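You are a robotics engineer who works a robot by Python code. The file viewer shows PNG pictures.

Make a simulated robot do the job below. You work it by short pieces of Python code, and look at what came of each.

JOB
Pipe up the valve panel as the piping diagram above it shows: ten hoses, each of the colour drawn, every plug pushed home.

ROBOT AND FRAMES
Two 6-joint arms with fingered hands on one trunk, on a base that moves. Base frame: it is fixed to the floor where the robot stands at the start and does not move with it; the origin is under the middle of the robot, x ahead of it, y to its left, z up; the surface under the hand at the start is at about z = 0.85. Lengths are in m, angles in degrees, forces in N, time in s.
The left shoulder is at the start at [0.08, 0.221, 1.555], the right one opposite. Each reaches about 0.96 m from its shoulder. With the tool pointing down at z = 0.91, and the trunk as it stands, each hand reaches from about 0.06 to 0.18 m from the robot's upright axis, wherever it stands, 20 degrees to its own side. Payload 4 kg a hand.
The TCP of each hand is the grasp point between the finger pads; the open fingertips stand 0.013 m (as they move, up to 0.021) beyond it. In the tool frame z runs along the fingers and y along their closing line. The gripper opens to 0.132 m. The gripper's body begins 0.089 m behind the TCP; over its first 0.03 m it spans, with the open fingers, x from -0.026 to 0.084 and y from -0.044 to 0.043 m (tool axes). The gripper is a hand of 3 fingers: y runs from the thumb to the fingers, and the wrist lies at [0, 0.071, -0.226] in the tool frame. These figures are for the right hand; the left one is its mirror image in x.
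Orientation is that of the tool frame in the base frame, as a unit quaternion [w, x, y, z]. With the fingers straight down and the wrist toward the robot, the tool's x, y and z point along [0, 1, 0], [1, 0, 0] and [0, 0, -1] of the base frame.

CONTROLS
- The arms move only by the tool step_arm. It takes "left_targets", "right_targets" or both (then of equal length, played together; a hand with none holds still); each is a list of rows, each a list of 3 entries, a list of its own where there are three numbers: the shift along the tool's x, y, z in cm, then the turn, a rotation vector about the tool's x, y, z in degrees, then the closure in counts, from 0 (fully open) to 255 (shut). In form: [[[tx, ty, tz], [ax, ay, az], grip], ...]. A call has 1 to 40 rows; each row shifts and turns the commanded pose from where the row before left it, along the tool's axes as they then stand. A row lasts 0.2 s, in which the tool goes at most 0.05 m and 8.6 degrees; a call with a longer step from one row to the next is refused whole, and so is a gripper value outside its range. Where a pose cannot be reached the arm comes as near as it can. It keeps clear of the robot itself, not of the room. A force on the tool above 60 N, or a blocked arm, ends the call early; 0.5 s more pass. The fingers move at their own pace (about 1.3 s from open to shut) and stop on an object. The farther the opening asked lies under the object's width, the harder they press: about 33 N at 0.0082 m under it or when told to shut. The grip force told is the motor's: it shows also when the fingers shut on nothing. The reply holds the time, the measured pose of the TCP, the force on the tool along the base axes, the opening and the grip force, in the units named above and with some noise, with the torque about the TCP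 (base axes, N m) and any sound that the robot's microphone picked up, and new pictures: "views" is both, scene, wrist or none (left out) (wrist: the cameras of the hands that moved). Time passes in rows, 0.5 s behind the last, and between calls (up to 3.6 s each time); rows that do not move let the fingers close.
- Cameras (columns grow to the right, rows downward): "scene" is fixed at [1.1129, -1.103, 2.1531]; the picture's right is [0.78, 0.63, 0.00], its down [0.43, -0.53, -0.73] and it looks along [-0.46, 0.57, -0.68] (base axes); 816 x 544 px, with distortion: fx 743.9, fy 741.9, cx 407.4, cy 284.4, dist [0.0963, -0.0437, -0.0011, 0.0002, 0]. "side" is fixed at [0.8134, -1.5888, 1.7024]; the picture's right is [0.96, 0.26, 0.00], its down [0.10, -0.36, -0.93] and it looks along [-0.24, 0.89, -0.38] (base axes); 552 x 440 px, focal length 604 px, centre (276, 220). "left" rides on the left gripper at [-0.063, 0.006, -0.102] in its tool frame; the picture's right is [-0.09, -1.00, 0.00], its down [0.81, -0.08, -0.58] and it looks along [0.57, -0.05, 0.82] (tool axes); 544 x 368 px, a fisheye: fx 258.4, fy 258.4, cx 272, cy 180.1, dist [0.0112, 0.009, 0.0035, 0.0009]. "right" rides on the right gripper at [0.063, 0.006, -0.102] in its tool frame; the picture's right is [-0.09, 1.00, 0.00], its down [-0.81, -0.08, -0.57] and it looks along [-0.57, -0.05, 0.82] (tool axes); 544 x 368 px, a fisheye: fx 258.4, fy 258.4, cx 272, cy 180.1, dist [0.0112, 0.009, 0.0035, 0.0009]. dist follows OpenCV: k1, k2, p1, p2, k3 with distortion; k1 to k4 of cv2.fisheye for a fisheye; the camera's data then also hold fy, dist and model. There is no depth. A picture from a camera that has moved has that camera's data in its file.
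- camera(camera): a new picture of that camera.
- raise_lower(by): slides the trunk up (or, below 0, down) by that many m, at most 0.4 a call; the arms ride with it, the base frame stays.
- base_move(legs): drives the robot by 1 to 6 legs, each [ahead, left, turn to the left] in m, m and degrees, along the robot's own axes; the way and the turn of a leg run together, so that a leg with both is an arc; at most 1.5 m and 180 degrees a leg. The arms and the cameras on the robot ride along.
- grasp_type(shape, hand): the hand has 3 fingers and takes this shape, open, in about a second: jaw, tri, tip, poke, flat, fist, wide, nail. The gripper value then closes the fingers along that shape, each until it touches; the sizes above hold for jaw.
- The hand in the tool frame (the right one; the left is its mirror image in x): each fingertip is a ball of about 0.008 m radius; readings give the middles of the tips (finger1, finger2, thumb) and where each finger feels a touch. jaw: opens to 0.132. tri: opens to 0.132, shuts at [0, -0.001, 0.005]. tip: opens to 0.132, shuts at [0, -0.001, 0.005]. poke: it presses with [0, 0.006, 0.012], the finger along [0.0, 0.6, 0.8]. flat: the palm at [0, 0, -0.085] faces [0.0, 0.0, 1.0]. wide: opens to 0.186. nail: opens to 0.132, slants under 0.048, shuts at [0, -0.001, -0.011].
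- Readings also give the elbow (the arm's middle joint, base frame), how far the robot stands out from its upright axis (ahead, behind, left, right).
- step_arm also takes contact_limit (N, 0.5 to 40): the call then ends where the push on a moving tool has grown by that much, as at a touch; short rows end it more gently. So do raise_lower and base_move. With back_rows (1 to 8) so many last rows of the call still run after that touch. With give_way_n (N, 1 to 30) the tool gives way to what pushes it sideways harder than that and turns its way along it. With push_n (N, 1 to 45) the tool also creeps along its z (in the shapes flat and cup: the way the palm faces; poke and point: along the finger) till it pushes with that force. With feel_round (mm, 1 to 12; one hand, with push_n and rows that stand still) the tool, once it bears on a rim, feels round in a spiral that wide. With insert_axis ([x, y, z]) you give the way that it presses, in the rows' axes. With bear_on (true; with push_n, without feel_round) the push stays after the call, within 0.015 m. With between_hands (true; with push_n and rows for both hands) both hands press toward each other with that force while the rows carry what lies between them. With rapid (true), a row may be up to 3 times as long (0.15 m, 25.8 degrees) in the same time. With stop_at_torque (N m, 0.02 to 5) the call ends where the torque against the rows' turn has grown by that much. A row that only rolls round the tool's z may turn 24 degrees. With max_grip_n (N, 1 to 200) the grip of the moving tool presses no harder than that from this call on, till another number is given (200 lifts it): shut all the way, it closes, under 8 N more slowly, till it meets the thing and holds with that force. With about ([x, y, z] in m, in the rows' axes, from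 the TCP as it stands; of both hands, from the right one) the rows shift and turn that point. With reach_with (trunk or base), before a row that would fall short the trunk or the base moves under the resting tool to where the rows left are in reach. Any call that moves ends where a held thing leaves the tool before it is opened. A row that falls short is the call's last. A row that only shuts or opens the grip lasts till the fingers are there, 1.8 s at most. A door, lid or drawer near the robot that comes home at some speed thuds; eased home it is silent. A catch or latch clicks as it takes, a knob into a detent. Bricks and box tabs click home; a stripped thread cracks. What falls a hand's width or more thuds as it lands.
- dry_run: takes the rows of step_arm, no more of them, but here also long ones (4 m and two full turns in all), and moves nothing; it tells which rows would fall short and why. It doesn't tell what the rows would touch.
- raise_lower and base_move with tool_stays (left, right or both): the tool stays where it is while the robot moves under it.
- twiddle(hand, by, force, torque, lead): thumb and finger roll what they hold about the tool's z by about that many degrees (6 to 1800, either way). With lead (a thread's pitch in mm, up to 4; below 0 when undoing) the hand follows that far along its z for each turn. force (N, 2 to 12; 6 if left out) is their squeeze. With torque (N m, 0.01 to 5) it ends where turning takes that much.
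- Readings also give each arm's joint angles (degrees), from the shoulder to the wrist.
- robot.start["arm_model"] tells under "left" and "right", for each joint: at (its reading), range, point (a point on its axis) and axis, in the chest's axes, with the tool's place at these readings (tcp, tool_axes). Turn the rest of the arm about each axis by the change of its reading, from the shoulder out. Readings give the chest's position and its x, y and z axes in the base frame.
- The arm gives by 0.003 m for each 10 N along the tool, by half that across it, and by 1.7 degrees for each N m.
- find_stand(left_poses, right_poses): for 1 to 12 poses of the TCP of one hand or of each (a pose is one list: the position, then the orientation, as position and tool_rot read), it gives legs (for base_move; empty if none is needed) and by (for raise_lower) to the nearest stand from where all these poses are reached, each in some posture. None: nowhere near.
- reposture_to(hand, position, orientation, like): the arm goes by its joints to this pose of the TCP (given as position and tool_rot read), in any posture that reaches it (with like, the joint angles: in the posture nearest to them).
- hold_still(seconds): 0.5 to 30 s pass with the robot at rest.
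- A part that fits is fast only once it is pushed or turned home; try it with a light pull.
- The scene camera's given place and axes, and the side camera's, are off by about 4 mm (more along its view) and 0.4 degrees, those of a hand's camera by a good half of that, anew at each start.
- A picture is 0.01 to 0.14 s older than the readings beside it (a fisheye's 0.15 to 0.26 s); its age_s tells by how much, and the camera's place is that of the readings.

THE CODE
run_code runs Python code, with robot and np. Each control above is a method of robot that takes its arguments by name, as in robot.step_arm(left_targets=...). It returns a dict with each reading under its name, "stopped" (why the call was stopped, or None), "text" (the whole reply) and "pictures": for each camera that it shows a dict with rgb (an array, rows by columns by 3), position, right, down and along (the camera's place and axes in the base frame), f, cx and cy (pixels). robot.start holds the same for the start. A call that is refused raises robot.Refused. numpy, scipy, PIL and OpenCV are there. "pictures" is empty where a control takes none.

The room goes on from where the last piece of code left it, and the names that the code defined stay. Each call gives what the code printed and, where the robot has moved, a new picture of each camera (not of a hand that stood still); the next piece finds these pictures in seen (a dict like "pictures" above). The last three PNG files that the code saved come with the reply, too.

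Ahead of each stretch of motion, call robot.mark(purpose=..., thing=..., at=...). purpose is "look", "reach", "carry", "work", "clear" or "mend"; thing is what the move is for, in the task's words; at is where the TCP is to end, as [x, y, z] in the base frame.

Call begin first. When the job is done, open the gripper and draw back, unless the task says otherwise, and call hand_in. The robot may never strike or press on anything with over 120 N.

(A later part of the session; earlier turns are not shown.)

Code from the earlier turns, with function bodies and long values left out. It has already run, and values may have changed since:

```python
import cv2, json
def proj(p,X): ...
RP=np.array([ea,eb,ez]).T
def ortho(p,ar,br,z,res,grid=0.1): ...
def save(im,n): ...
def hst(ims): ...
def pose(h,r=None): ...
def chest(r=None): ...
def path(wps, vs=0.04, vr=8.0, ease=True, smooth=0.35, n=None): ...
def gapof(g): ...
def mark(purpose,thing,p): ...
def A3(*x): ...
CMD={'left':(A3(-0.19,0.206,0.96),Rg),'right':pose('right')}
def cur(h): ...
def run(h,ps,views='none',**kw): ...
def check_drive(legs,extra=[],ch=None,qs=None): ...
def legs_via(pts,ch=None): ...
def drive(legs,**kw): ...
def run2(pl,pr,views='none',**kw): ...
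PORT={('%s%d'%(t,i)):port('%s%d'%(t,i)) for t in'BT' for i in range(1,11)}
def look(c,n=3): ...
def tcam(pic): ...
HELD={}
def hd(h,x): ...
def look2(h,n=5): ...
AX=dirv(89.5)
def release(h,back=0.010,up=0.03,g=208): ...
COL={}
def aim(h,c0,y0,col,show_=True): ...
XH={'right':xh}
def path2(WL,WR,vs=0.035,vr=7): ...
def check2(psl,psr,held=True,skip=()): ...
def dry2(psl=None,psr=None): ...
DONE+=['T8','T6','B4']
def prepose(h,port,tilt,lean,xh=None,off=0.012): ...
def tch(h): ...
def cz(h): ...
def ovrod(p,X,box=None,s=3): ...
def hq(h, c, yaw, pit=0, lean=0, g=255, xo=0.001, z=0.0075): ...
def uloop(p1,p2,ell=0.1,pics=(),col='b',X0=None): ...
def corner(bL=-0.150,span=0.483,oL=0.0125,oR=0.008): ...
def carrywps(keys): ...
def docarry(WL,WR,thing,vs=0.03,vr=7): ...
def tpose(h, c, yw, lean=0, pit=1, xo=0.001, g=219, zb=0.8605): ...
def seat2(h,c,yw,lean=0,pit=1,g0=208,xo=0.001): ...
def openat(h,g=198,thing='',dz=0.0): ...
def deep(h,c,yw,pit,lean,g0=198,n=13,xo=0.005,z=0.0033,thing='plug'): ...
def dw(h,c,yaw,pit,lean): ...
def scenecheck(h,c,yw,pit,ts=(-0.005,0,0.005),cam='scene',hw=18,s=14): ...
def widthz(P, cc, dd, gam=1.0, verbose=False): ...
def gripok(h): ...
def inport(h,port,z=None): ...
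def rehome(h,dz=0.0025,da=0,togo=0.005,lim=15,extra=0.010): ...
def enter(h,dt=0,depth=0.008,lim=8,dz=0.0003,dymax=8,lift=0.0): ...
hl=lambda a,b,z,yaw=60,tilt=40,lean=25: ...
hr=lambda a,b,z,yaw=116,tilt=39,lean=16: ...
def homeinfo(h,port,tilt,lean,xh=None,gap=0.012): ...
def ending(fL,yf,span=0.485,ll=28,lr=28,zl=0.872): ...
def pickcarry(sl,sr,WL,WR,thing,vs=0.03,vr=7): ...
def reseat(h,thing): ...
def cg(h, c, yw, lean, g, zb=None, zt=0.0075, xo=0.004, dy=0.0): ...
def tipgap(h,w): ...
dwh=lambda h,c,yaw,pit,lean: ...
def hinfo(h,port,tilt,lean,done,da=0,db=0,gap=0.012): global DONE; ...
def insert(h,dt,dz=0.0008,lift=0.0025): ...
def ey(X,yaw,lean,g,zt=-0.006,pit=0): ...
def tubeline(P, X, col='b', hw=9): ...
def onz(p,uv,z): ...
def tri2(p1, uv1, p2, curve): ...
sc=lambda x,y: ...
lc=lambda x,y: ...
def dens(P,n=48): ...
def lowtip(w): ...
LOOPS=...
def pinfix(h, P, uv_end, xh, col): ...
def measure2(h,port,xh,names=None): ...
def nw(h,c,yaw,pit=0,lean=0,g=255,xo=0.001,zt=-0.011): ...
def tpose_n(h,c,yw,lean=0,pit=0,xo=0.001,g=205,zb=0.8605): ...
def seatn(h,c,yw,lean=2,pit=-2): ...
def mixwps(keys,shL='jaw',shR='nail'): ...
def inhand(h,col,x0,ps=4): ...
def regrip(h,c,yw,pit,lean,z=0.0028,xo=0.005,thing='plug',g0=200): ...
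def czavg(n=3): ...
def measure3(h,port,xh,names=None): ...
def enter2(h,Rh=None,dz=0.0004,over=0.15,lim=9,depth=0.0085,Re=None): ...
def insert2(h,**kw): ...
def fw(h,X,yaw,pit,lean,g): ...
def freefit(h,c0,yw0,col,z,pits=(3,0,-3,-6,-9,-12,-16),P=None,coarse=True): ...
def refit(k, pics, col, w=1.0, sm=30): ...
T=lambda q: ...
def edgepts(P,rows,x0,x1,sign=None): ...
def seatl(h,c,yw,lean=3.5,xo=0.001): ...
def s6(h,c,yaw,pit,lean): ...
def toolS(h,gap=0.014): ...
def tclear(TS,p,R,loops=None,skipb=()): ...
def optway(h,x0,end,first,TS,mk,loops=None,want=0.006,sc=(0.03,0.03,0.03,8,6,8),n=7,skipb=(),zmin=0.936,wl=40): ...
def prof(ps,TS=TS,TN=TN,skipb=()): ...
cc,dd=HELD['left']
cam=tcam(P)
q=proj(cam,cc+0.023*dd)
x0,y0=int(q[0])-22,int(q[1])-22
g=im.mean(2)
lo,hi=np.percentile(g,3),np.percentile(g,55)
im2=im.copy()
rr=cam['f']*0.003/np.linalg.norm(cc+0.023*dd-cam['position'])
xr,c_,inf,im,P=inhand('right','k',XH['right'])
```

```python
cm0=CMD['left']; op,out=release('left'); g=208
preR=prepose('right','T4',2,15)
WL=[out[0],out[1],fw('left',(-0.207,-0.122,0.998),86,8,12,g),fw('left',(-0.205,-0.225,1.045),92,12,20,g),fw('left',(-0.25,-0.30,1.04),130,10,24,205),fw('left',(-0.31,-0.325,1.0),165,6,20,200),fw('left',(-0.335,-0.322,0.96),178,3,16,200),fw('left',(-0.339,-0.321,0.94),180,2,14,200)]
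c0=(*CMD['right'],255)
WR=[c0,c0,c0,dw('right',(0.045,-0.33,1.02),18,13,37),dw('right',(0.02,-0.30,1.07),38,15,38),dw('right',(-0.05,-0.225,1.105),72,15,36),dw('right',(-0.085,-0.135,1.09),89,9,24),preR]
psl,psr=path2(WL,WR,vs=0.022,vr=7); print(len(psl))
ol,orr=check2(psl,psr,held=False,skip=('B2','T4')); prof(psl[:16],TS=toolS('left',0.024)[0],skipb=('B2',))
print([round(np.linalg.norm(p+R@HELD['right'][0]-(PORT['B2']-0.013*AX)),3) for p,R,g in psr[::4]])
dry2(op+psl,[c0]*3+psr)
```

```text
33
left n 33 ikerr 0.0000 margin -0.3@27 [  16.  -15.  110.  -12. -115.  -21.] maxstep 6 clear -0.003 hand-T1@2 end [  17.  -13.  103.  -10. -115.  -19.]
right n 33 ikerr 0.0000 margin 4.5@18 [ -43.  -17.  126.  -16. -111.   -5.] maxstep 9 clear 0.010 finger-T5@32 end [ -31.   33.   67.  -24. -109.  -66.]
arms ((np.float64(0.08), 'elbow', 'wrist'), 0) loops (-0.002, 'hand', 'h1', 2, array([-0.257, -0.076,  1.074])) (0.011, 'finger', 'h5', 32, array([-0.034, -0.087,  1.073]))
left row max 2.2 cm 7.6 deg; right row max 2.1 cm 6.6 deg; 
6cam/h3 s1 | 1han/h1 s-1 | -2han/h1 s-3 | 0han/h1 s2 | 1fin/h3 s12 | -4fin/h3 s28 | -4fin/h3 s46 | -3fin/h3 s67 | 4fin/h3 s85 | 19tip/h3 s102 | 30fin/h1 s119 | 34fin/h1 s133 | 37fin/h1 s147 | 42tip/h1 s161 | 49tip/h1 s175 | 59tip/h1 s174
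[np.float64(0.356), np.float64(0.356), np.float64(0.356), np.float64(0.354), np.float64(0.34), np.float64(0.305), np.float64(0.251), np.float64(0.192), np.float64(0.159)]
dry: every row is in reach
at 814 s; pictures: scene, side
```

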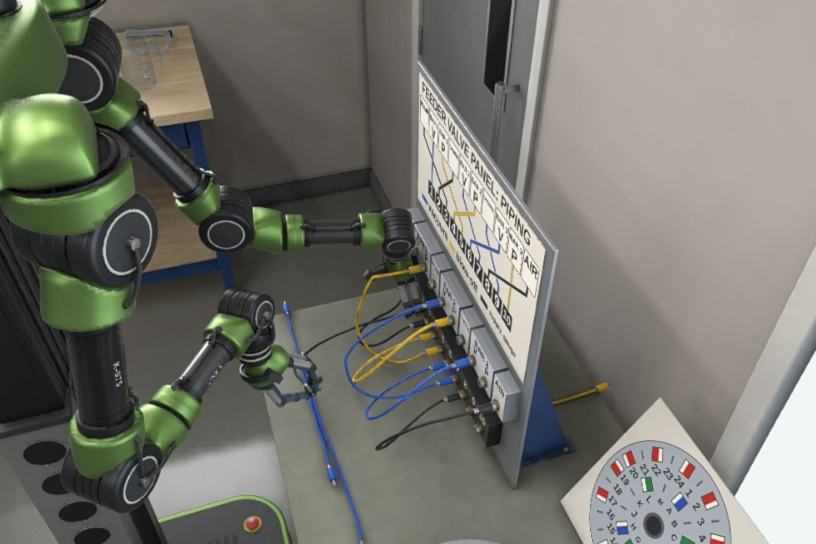

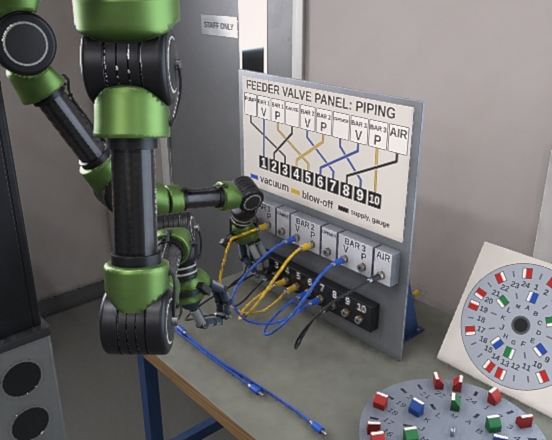

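```python
TSo,_=toolS('left',0.024); p0,R0,_=out[0]
mk=lambda h,X,yaw,pit,lean: fw(h,X,yaw,pit,lean,208)
x0=[[-0.175,-0.078,0.955,90,7,17],[-0.2,-0.115,0.99,86,8,11],[-0.205,-0.2,1.05,90,10,18]]
xe=optway('left',x0,[fw('left',(-0.225,-0.28,1.05),120,10,26,208)],[out[0]],TSo,mk,loops=['h1','h3'],skipb=('B2',),zmin=0.955,sc=(0.02,0.02,0.02,4,5,6)); print(np.round(xe,3),p0)
WL=[out[0]]+[mk('left',v[:3],*v[3:]) for v in xe]+[fw('left',(-0.225,-0.28,1.05),118,10,26,206),fw('left',(-0.245,-0.315,1.035),148,8,28,202),fw('left',(-0.255,-0.323,1.015),166,6,28,200),fw('left',(-0.257,-0.323,1.0),174,4,27,200)]
WR=[c0,c0,c0,dw('right',(0.045,-0.33,1.02),18,13,37),dw('right',(0.02,-0.30,1.07),38,15,38),dw('right',(-0.05,-0.225,1.105),72,15,36),dw('right',(-0.085,-0.135,1.09),89,9,24),preR]
psl,psr=path2(WL,WR,vs=0.02,vr=7); print(len(psl))
ol,orr=check2(psl,psr,held=False,skip=('B2','T4')); prof(psl[:16],TS=TSo,skipb=('B2',))
dry2(op+psl,[c0]*3+psr)
```

```text
[[-0.181 -0.094  0.955 90.566 10.167 17.685]
 [-0.211 -0.111  0.988 86.372  8.235 10.508]
 [-0.215 -0.2    1.057 90.053  9.989 18.519]] [-0.1607 -0.058   0.9371]
33
left n 33 ikerr 0.0000 margin 5.3@32 [   1.  -24.  121.   -6. -110.   -8.] maxstep 7 clear 0.006 flange-T2@0 end [   1.  -24.  121.   -6. -110.   -8.]
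right n 33 ikerr 0.0000 margin 4.5@28 [ -32.   19.   90.  -20. -111.  -63.] maxstep 8 clear 0.010 finger-T5@32 end [ -31.   33.   67.  -24. -109.  -66.]
arms ((np.float64(0.08), 'elbow', 'wrist'), 0) loops (-0.001, 'finger', 'h1', 7, array([-0.278, -0.131,  1.044])) (0.011, 'finger', 'h5', 32, array([-0.034, -0.087,  1.073]))
left row max 2.0 cm 7.6 deg; right row max 2.0 cm 6.4 deg; 
3cam/h3 s7 | 3cam/h3 s8 | 4han/h3 s13 | 6fin/h3 s17 | 3han/h1 s16 | 0fin/h1 s18 | -2fin/h1 s29 | -2fin/h1 s45 | 5fin/h3 s62 | 10fin/h3 s75 | 20tip/h3 s89 | 32tip/h3 s104 | 36fin/h1 s119 | 39tip/h1 s136 | 45tip/h1 s155 | 54tip/h1 s170
dry: every row is in reach
at 814 s; pictures: scene, side
```

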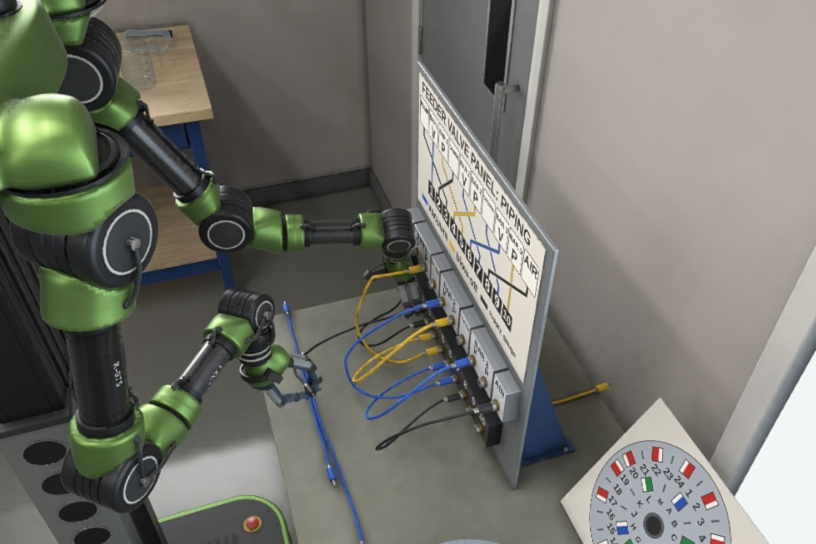

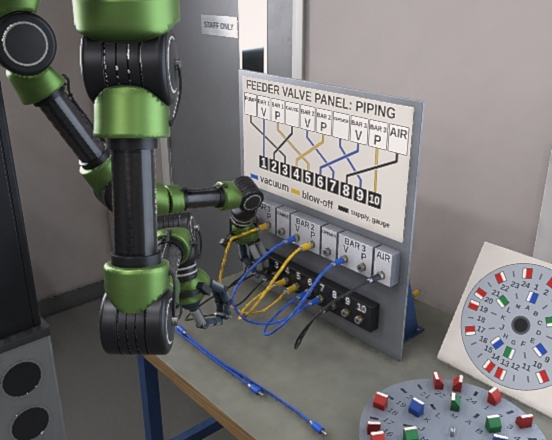

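```python
mark('clear','black hose, plug in port 2',psl[-1][0]); r=run('left',op+psl[:7],max_grip_n=13); print(r['stopped'])
if not r['stopped']:
    mark('carry','black hose, right plug to GAUGE',preR[0]); r=run2(psl[7:],psr[7:],max_grip_n=13); print(r['stopped'],r.get('heard')); tch('right'); print(cz('right'),np.round(np.array(r['right_contact_force'])@RP,1))
```

```text
None
None None
right gap 13.5 gf 13.3 tips [[12.5, 4.1], [12.9, 3.4], [-12.7, 3.2]] d [[-3.8, -5.4, -0.4], [1.0, -6.5, 0.5], [0.4, 5.1, -0.4]]  
3.3 [-0.1 -0.2  0. ]
at 825 s; pictures: scene, right, left, side
```

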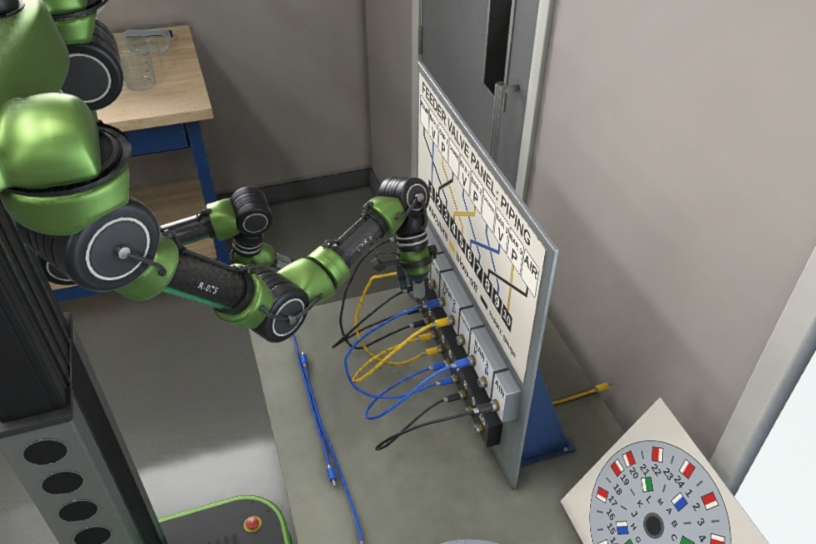

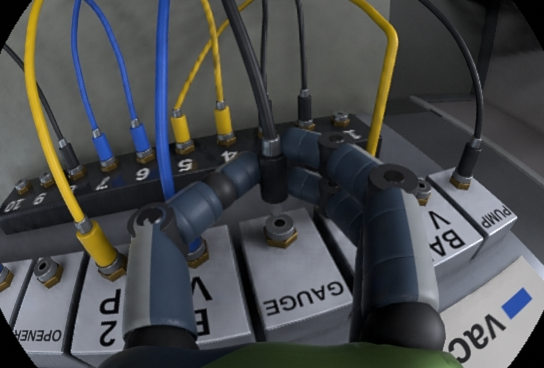

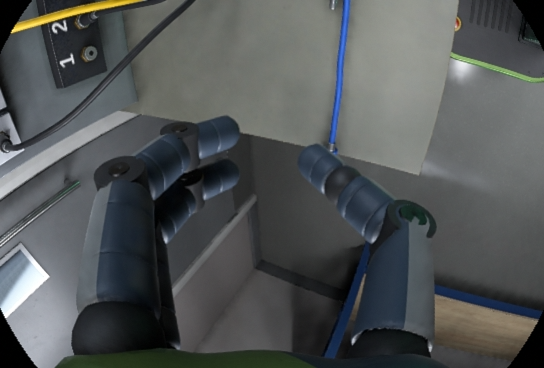

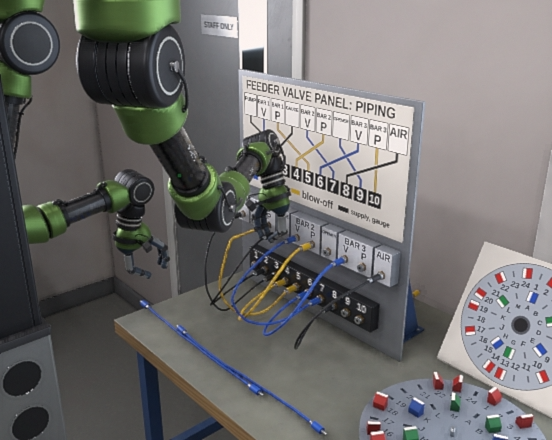

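```python
def pinview(h,n=12,pc=55):
    P=look2(h,n); cc,dd=HELD[h]; cam=tcam(P); q=proj(cam,cc+0.023*dd); x0,y0=int(q[0])-22,int(q[1])-22
    im=P['rgb'][y0:y0+48,x0:x0+44].astype(float); g=im.mean(2); lo,hi=np.percentile(g,2),np.percentile(g,pc)
    im=np.clip((im-lo)/(hi-lo)*255,0,255).astype(np.uint8); im=cv2.resize(im,None,fx=12,fy=12,interpolation=cv2.INTER_CUBIC)
    im2=im.copy(); rr=cam['f']*0.003/np.linalg.norm(cc+0.023*dd-cam['position']); cv2.circle(im2,(int((q[0]-x0+.5)*12),int((q[1]-y0+.5)*12)),int(rr*12),(255,0,255),1)
    save(hst([im,im2]),'c.png'); print('pin crop origin',x0,y0,'x12'); return P
xr,c_,inf,im,P=inhand('right','k',XH['right']); save(im,'b.png')
e=measure3('right','T4',xr); P=pinview('right',pc=75)
```

```text
right tool [-5.5 -0.4  3.2 -1.8 -1.9] bloom 0.43 rms 0.12 plug [-0.0871 -0.0792  1.0754] yaw 88.8 pitch 4.0
pnp [0.5 1.8 0.5] [-0.32 -0.09  0.13] sd [0.5 0.5 0.4] {'B1': (0.3, -0.2), 'T2': (-0.4, -0.0), 'T4': (0.1, 0.1), 'T7': (-0.0, 0.1)}
held [-5.5 -0.4  3.2 -1.8 -1.9] tip-hole [  2.6 -10.9   3.1] yaw 89.0 pitch 3.7 tilt 1.9
pin crop origin 253 187 x12
at 825 s; pictures: b.png, a.png, c.png
```

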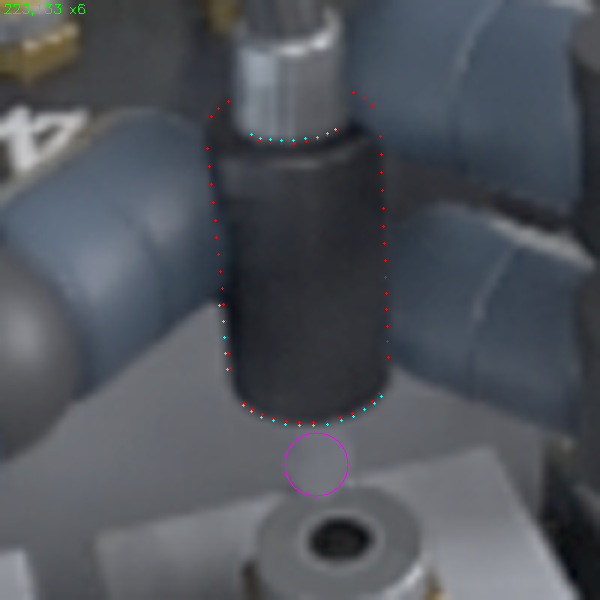

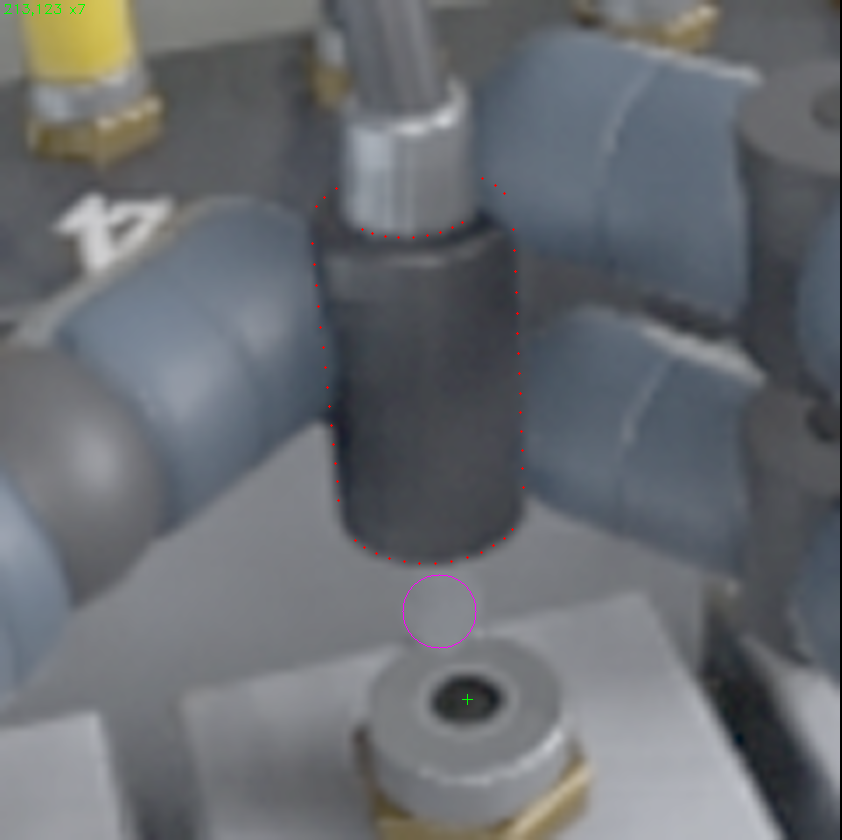

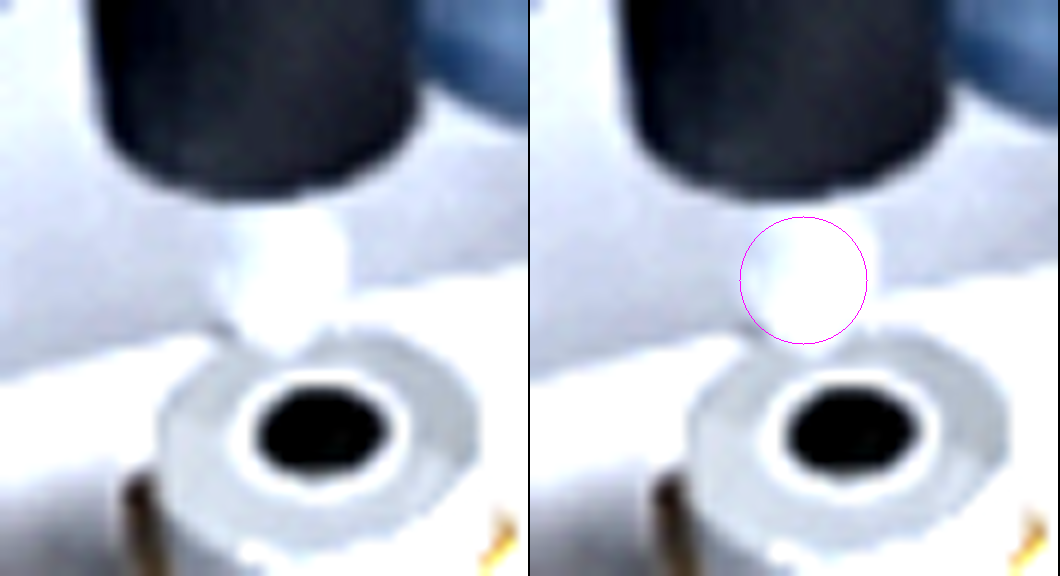

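```python
r=insert2('right',up=0.0006,dz=0.0003)
```

```text
grip shift [ 0.4 -0.   2.2]
enter: depth 8.2 F [ 0.3 -3.5 -1.7] M [-0.06  0.01  0.02]  None
right gap 13.6 gf 15.8 tips [[12.5, 4.1], [11.8, 3.0], [-12.7, 3.2]] d [[-3.4, -5.9, 0.4], [1.0, -4.4, 0.5], [-0.1, 6.0, 0.2]]  
cz 3.7 wedge 4
home: depth 16.7 F [-0.8 -9.3  3.5] M [-0.01  0.    0.02] stopped HEARD snap
right gap 0.0127 gf 19.4 touch [[0.0086, 0.0077, 0.0038], [-0.0109, 0.0069, 0.004], [-0.0005, -0.0073, 0.0033]] [-4, -14, 10]
['T3', 'B5', 'B6', 'T8', 'B4', 'T6', 'B7', 'T5', 'B8', 'T10', 'B3', 'T1', 'B2', 'T4']
at 830 s; pictures: scene, right, side
```

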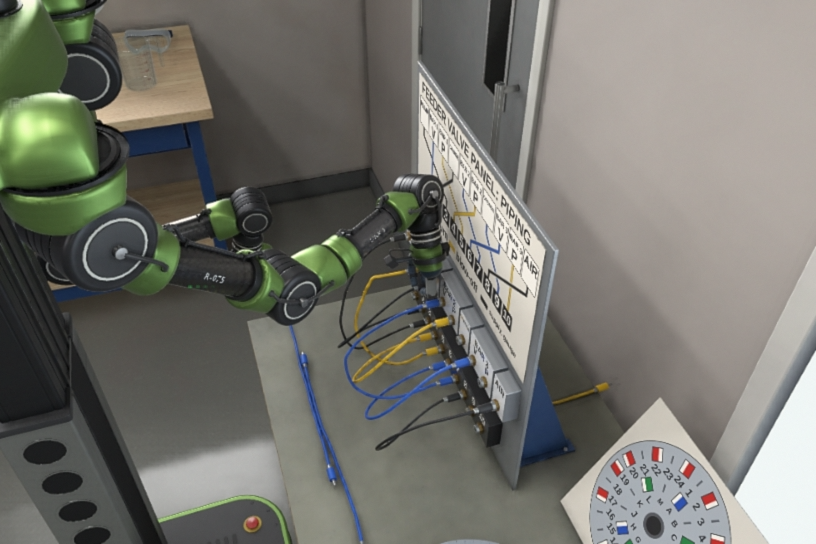

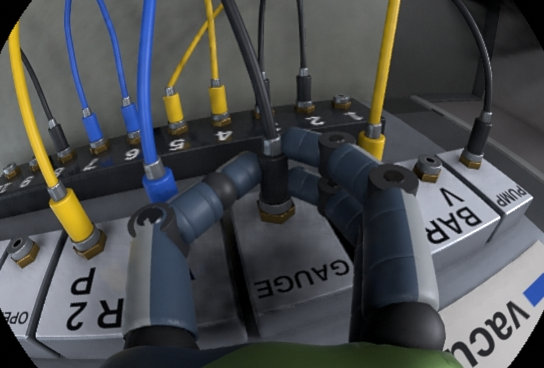

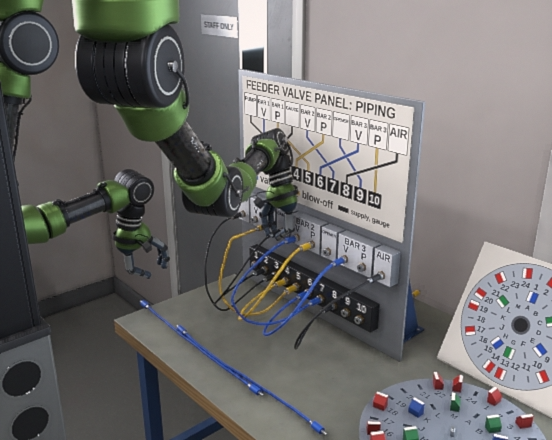

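```python
S1=look('scene',6); D1=look('side',6)
save(np.vstack([ortho(S1,(-0.42,0.40),(-0.46,-0.22),0.856,0.0005,0.05),ortho(D1,(-0.42,0.40),(-0.46,-0.22),0.856,0.0005,0.05)]),'a.png')
X4=uloop('B2','T4',pics=[S1,D1],col='k',X0=np.array([PORT['B2']-0.036*AX,A3(-0.17,-0.17,0.925),A3(-0.15,-0.25,0.96),A3(-0.11,-0.2,1.04),PORT['T4']-0.036*AX])); LOOPS['h4']=dens(X4)
save(hst([ovrod(S1,LOOPS['h4'],s=4),ovrod(D1,LOOPS['h4'],s=5)]),'b.png'); print(np.round(LOOPS['h4'][::4],3).tolist())
```

```text
[[-0.16, -0.077, 0.933], [-0.165, -0.111, 0.92], [-0.171, -0.145, 0.904], [-0.172, -0.181, 0.897], [-0.168, -0.215, 0.911], [-0.156, -0.232, 0.942], [-0.14, -0.234, 0.975], [-0.12, -0.227, 1.006], [-0.103, -0.206, 1.032], [-0.093, -0.177, 1.052], [-0.088, -0.142, 1.064], [-0.088, -0.105, 1.071]]
at 830 s; pictures: a.png, b.png
```

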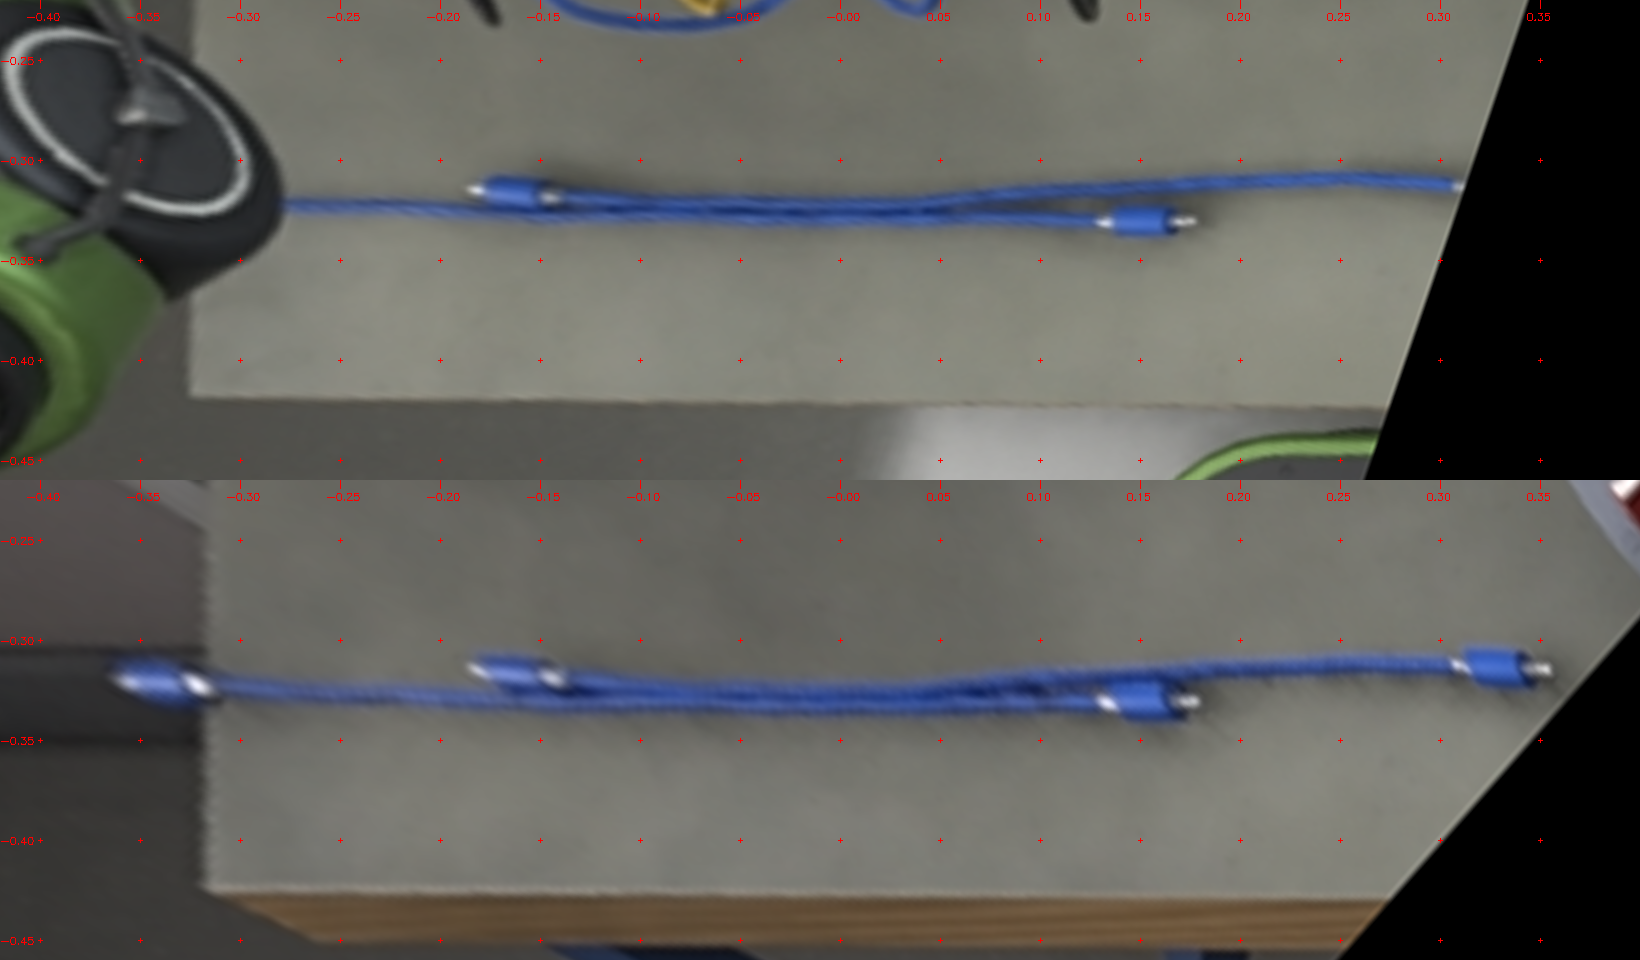

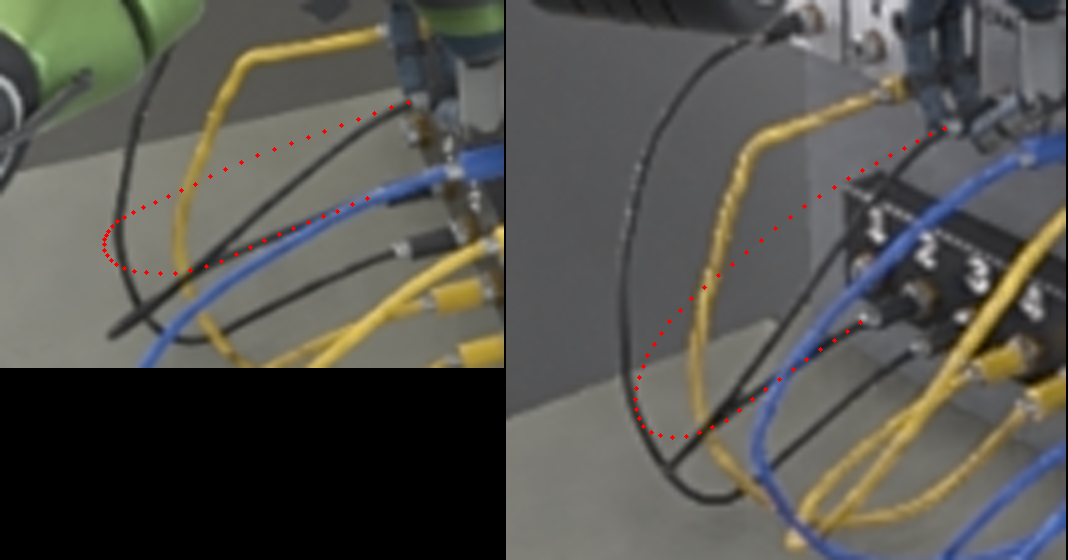

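```python
ch=chest(); print(ch[0])
for da in (-0.07,-0.10,-0.13):
    print('da',da)
    print(' B1',[(l,t,hinfo('left','B1',t,l,DONE,da,0.005)) for l in(0,5,10) for t in (6.5,8)])
    print(' T2',[(l,hinfo('right','T2',1.5,l,DONE+['B1'],da,0.005)) for l in(8,14,20)])
```

```text
[-0.0218 -0.6655  1.5851]
da -0.07
 B1 [(0, 6.5, (29, 51, -0.0001, 'flange', 'T2')), (0, 8, (29, 53, 0.0037, 'flange', 'T2')), (5, 6.5, (30, 55, -0.0051, 'hand', 'T1')), (5, 8, (31, 56, -0.0034, 'hand', 'T1')), (10, 6.5, (32, 58, -0.0098, 'hand', 'T1')), (10, 8, (33, 59, -0.0076, 'hand', 'T1'))]
 T2 [(8, (9, 45, 0.0065, 'finger', 'topblk')), (14, (10, 52, 0.0053, 'finger', 'T3')), (20, (12, 57, 0.0011, 'finger', 'T3'))]
da -0.1
 B1 [(0, 6.5, (28, 47, -0.0001, 'flange', 'T2')), (0, 8, (29, 49, 0.0037, 'flange', 'T2')), (5, 6.5, (30, 51, -0.0051, 'hand', 'T1')), (5, 8, (30, 53, -0.0034, 'hand', 'T1')), (10, 6.5, (31, 55, -0.0098, 'hand', 'T1')), (10, 8, (32, 56, -0.0076, 'hand', 'T1'))]
 T2 [(8, (8, 53, 0.0065, 'finger', 'topblk')), (14, (9, 58, 0.0053, 'finger', 'T3')), (20, (10, 63, 0.0011, 'finger', 'T3'))]
da -0.13
 B1 [(0, 6.5, (28, 41, -0.0001, 'flange', 'T2')), (0, 8, (28, 43, 0.0037, 'flange', 'T2')), (5, 6.5, (29, 47, -0.0051, 'hand', 'T1')), (5, 8, (30, 49, -0.0034, 'hand', 'T1')), (10, 6.5, (31, 51, -0.0098, 'hand', 'T1')), (10, 8, (31, 52, -0.0076, 'hand', 'T1'))]
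 T2 [(8, (6, 59, 0.0065, 'finger', 'topblk')), (14, (8, 63, 0.0053, 'finger', 'T3')), (20, (9, 67, 0.0011, 'finger', 'T3'))]
at 830 s; pictures: none, as the robot has not moved
```

```python
op,out=release('right',back=0.012,up=0.025)
DA=0.073
WR=[out[0],out[1],fw('right',(-0.075,-0.135,1.115),85,10,26,206),fw('right',(-0.02,-0.235,1.115),60,14,37,204),fw('right',(0.09,-0.315,1.05),22,10,34,202),fw('right',(0.19,-0.332,0.965),4,4,22,200),hq('right',A3(0.152+DA,-0.333,0.905),0,1,14,200)]
cl=(*CMD['left'],200)
hl=hq('left',A3(-0.342+DA,-0.321,0.905),180,0,26,200,0.005,0.003)
WL=[cl,cl,cl,cl,fw('left',(-0.26,-0.322,0.985),176,3,27,200),fw('left',(-0.268,-0.321,0.94),179,1,26,200),hl]
psl,psr=path2(WL,WR,vs=0.035,vr=7.5); print(len(psl))
ol,orr=check2(psl,psr,held=False,skip=('T4',)); dry2([cl]*3+psl,op+psr)
legs=legs_via([(chest()[0][0]-DA,-0.662,90)]); print(legs); check_drive(legs,qs={'left':ol['Q'][-1],'right':orr['Q'][-1]})
```

```text
21
left n 21 ikerr 0.0000 margin 5.2@0 [   1.  -24.  121.   -6. -110.   -7.] maxstep 3 clear 0.113 hand-table@20 end [  5. -21. 104.  -1. -97.  -5.]
right n 21 ikerr 0.0000 margin -0.2@9 [ -35.  -13.  128.  -14. -115.  -16.] maxstep 15 clear 0.008 wrist-panel@0 end [   4.  -16.  101.   -3. -111.   -5.]
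arms ((np.float64(0.143), 'wrist', 'wrist'), 5) loops (0.054, 'finger', 'h1', 17, array([-0.23 , -0.241,  0.969])) (0.007, 'tip', 'h4', 0, array([-0.089, -0.077,  1.074]))
left row max 1.5 cm 1.0 deg; right row max 3.3 cm 8.0 deg; 
dry: every row is in reach
[[0.003407176236394287, 0.07300408940432844, 0.1352561384462092]]
left clear (0.1125, 'hand', 'table') 2 end tcp [-0.3378 -0.3185  0.9081]
right clear (0.1113, 'tip', 'weight') 0 end tcp [ 0.1501 -0.3298  0.9124]
base [(array([-0.0948, -0.662 ]), np.float64(90.0))]
at 830 s; pictures: scene, side
```

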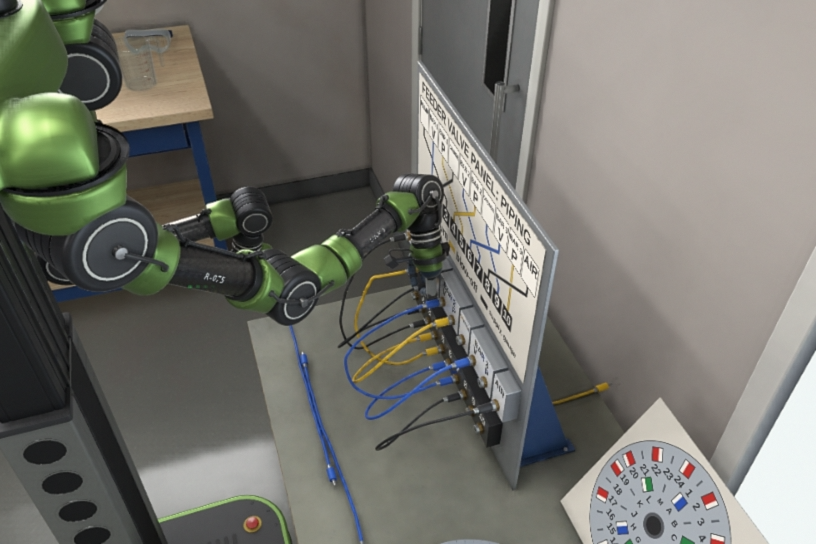

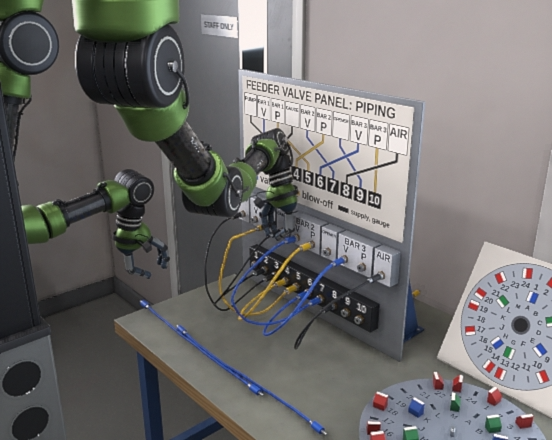

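```python
WR=[out[0],out[1],fw('right',(-0.075,-0.135,1.11),85,11,28,206),fw('right',(-0.02,-0.235,1.105),60,16,40,204),fw('right',(0.09,-0.315,1.04),22,11,37,202),fw('right',(0.19,-0.332,0.96),4,4,24,200),hq('right',A3(0.152+DA,-0.333,0.905),0,1,14,200)]
psl,psr=path2(WL,WR,vs=0.03,vr=7); print(len(psl))
ol,orr=check2(psl,psr,held=False,skip=('T4',))
if orr['margin']>1 and dry2([cl]*3+psl,op+psr):
    mark('clear','black hose, plug in GAUGE',psr[5][0]); r=run('right',op+psr[:5],max_grip_n=13); print(r['stopped'])
    if not r['stopped']:
        mark('reach','front blue hose, both plugs',A3(0.152,-0.33,0.91)); r=run2(psl[5:],psr[5:]); print(r['stopped'])
        if not r['stopped']:
            r=drive(legs); print(r['stopped'],chest()[0],pose('left')[0],pose('right')[0])
```

```text
24
left n 24 ikerr 0.0000 margin 5.2@0 [   1.  -24.  121.   -6. -110.   -7.] maxstep 2 clear 0.113 hand-table@23 end [  5. -21. 104.  -1. -97.  -5.]
right n 24 ikerr 0.0000 margin 2.0@2 [ -30.   30.   77.  -23. -113.  -68.] maxstep 13 clear 0.007 wrist-panel@0 end [   4.  -16.  101.   -3. -111.   -5.]
arms ((np.float64(0.143), 'wrist', 'wrist'), 6) loops (0.054, 'finger', 'h1', 20, array([-0.23 , -0.241,  0.969])) (0.006, 'tip', 'h4', 0, array([-0.089, -0.077,  1.074]))
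left row max 1.4 cm 0.9 deg; right row max 2.8 cm 7.8 deg; 
dry: every row is in reach
None
None
None [-0.091  -0.6631  1.5847] [-0.3374 -0.3221  0.9101] [ 0.1503 -0.329   0.91  ]
at 840 s; pictures: scene, right, left, side
```

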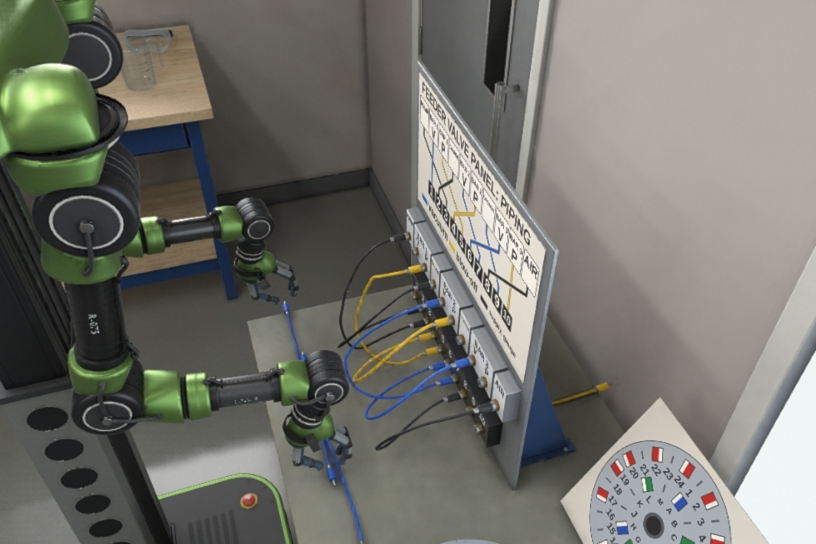

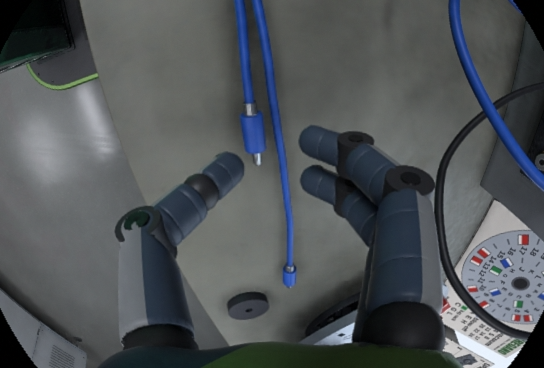

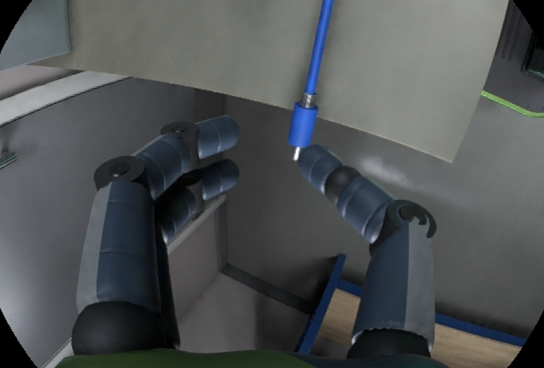

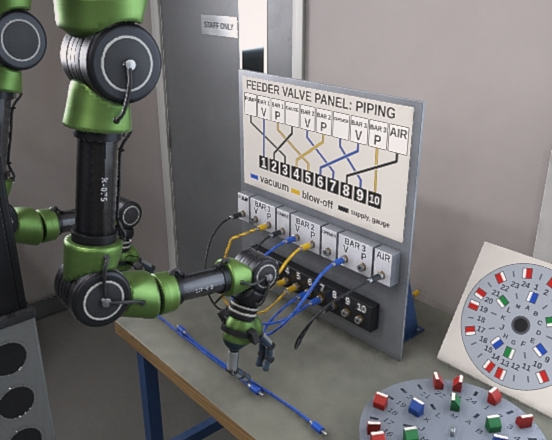

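```python
COL['left']=COL['right']='b'
cR,yR,imR=aim('right',(0.152,-0.330),0,'b')
PL=look2('left',6)
for z in (0.853,0.855,0.857): cL,yL,pL,imL=freefit('left',A3(-0.342,-0.321,z),180,'b',z,P=PL)
save(hst([imL,imR]),'a.png')
PR=look2('right',6)
save(hst([ortho(PL,(-0.39,-0.27),(-0.38,-0.27),0.850,0.0002,0.02),ortho(PR,(0.07,0.23),(-0.38,-0.27),0.853,0.0002,0.02)]),'b.png')
S1=look('scene',6); D1=look('side',6)
```

```text
right plug [ 0.1538 -0.3288  0.857 ] -0.3 bloom 0.47 rms 0.23 tool [ -2.1 -13.2  51.4]
[(3, 0.24, np.float64(1.04)), (0, 0.21, np.float64(1.12)), (-3, 0.29, np.float64(1.2)), (-6, 0.43, np.float64(1.26)), (-9, 0.59, np.float64(1.31)), (-12, 0.72, np.float64(1.34)), (-16, 0.64, np.float64(1.34))]
left plug [-0.3369 -0.3186  0.853 ] yaw 177.5 pit 0 bloom 1.12 tool [  1.2 -21.6  53.2]
[(3, 0.25, np.float64(0.85)), (0, 0.19, np.float64(0.94)), (-3, 0.27, np.float64(1.03)), (-6, 0.41, np.float64(1.1)), (-9, 0.58, np.float64(1.15)), (-12, 0.72, np.float64(1.18)), (-16, 0.57, np.float64(1.17))]
left plug [-0.3361 -0.3192  0.855 ] yaw 177.5 pit 0 bloom 0.94 tool [  0.4 -21.3  51.1]
[(3, 0.27, np.float64(0.66)), (0, 0.2, np.float64(0.75)), (-3, 0.26, np.float64(0.85)), (-6, 0.4, np.float64(0.93)), (-9, 0.56, np.float64(0.99)), (-12, 0.71, np.float64(1.03)), (-16, 0.51, np.float64(1.0))]
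left plug [-0.3353 -0.3198  0.857 ] yaw 177.5 pit 0 bloom 0.75 tool [ -0.5 -21.   49. ]
at 840 s; pictures: a.png, b.png
```

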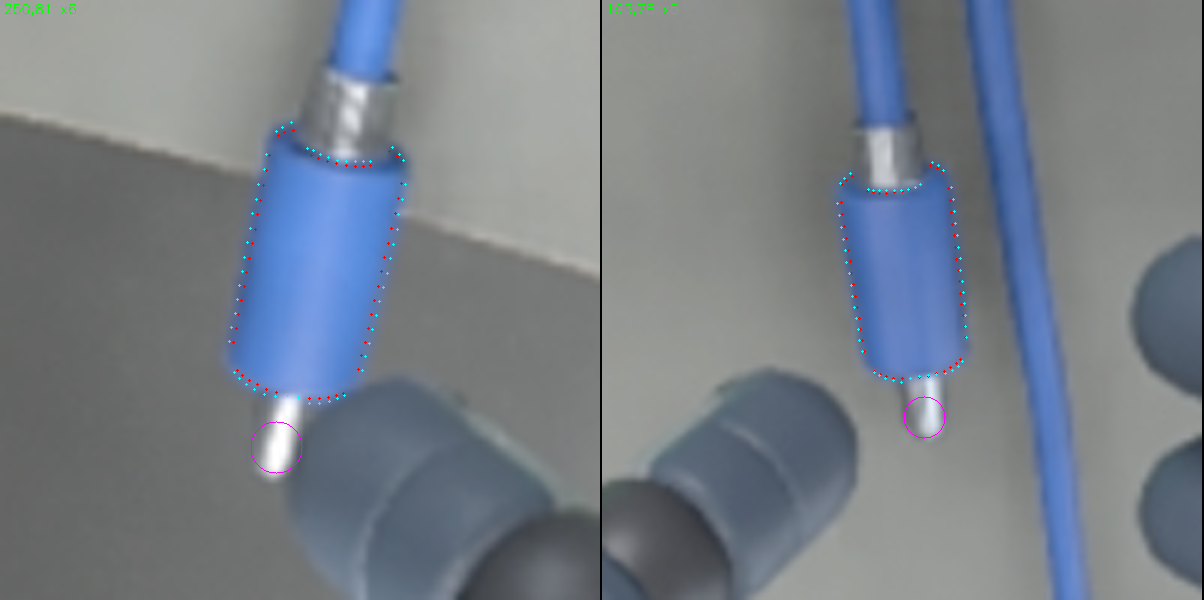

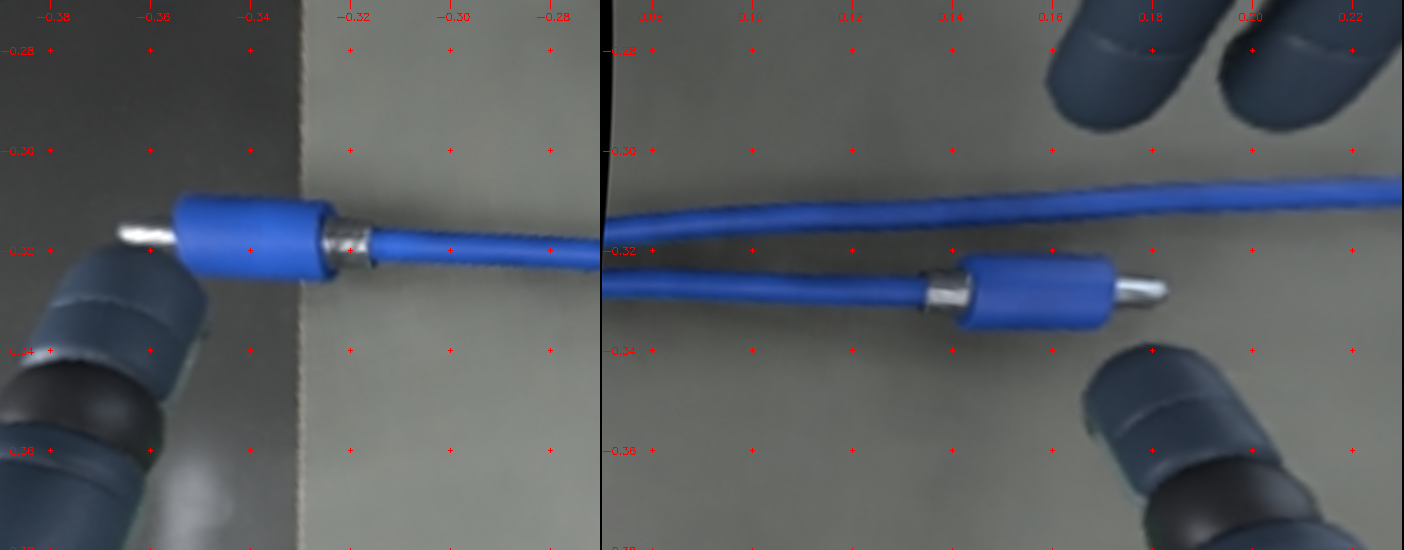

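```python
def fp(h,c,yw,lean,g,off,zf,xo=0.001,side=1):
    # pose with the finger tips (side=1) or the thumb tip (side=-1) `off` beside the plug at c, at height zf
    R=hq(h,c,yw,1,lean)[1]; sx=1 if h=='left' else -1; e=gapof(g)/2+0.0075
    y=R[:,1].copy(); y[2]=0; y/=np.linalg.norm(y); B=np.array(c,float)+side*y*off; B[2]=zf
    return (B-R@A3(sx*xo,side*e,0.005 if side>0 else 0.0037),R,g)
cL=A3(-0.3353,-0.3198,0.857); yL=177.5
cR2=cR+A3(0,-0.010,0)
sr=path([cur('right'),fp('right',cR,yR,8,211,0.0135,0.872)],vs=0.01,ease=False)+[fp('right',cR,yR,6,211,0.0135,0.8655),fp('right',cR,yR,5,213,0.0105,0.864),fp('right',cR,yR,4,216,0.0075,0.863),tpose('right',cR2,yR,3.5,1,0.001)]
sl=seatl('left',cL,yL,lean=4,xo=0.002); sl=path([cur('left'),sl[-3]],vs=0.01,vr=5,ease=False,n=len(sr)-3)+sl[-2:]+[sl[-1]]
print(len(sl),len(sr)); check2(sl,sr,held=False)
WL=[s6('left',(-0.3335,-0.330,0.8600),181,1,6),s6('left',(-0.323,-0.365,0.8615),192,1,14),s6('left',(-0.309,-0.40,0.8615),204,1,23),s6('left',(-0.303,-0.4175,0.8595),210,0,27),s6('left',(-0.303,-0.4218,0.8575),211,-1,28)]
WR=[s6('right',(0.154,-0.348,0.8600),-3,1,6),s6('right',(0.156,-0.376,0.8615),-13,1,14),s6('right',(0.157,-0.406,0.8615),-24,1,23),s6('right',(0.157,-0.422,0.8595),-30,0,27),s6('right',(0.157,-0.4262,0.8575),-31,-1,28)]
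print([tipgap('left',w).tolist() for w in WL]); print([tipgap('right',w).tolist() for w in WR])
pl,pr=path2([sl[-1]]+WL,[sr[-1]]+WR,vs=0.02,vr=6); print(len(pl)); dry2(sl+pl,sr+pr)
print([round(np.linalg.norm(a[0]-b[0]),3) for a,b in zip(pl,pr)])
```

```text
8 8
left n 8 ikerr 0.0000 margin 2.0@6 [   2.   -6.   83.   -4. -113.   -5.] maxstep 4 clear 0.087 hand-table@6 end [   2.   -6.   83.   -4. -113.   -5.]
right n 8 ikerr 0.0000 margin 1.6@7 [   4.   -9.   86.   -3. -113.   -4.] maxstep 3 clear 0.086 hand-table@7 end [   4.   -9.   86.   -3. -113.   -4.]
arms ((np.float64(0.212), 'shoulder', 'shoulder'), 0) loops (0.062, 'wrist', 'h1', 6, array([-0.263, -0.198,  1.011])) (0.062, 'finger', 'h10', 2, array([ 0.181, -0.229,  0.938]))
left row max 0.7 cm 3.6 deg; right row max 0.9 cm 2.0 deg; 
[[20.1, 12.8, 11.8], [18.1, 16.3, 11.2], [18.8, 18.3, 9.2], [17.4, 17.4, 9.2], [15.4, 15.8, 11.6]]
[[12.8, 13.2, 11.5], [16.3, 16.7, 11.2], [18.3, 18.8, 9.2], [17.4, 17.4, 12.9], [15.8, 15.4, 15.8]]
10
dry: every row is in reach
[np.float64(0.487), np.float64(0.488), np.float64(0.485), np.float64(0.48), np.float64(0.475), np.float64(0.47), np.float64(0.465), np.float64(0.459), np.float64(0.458), np.float64(0.458)]
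at 840 s; pictures: scene, side
```

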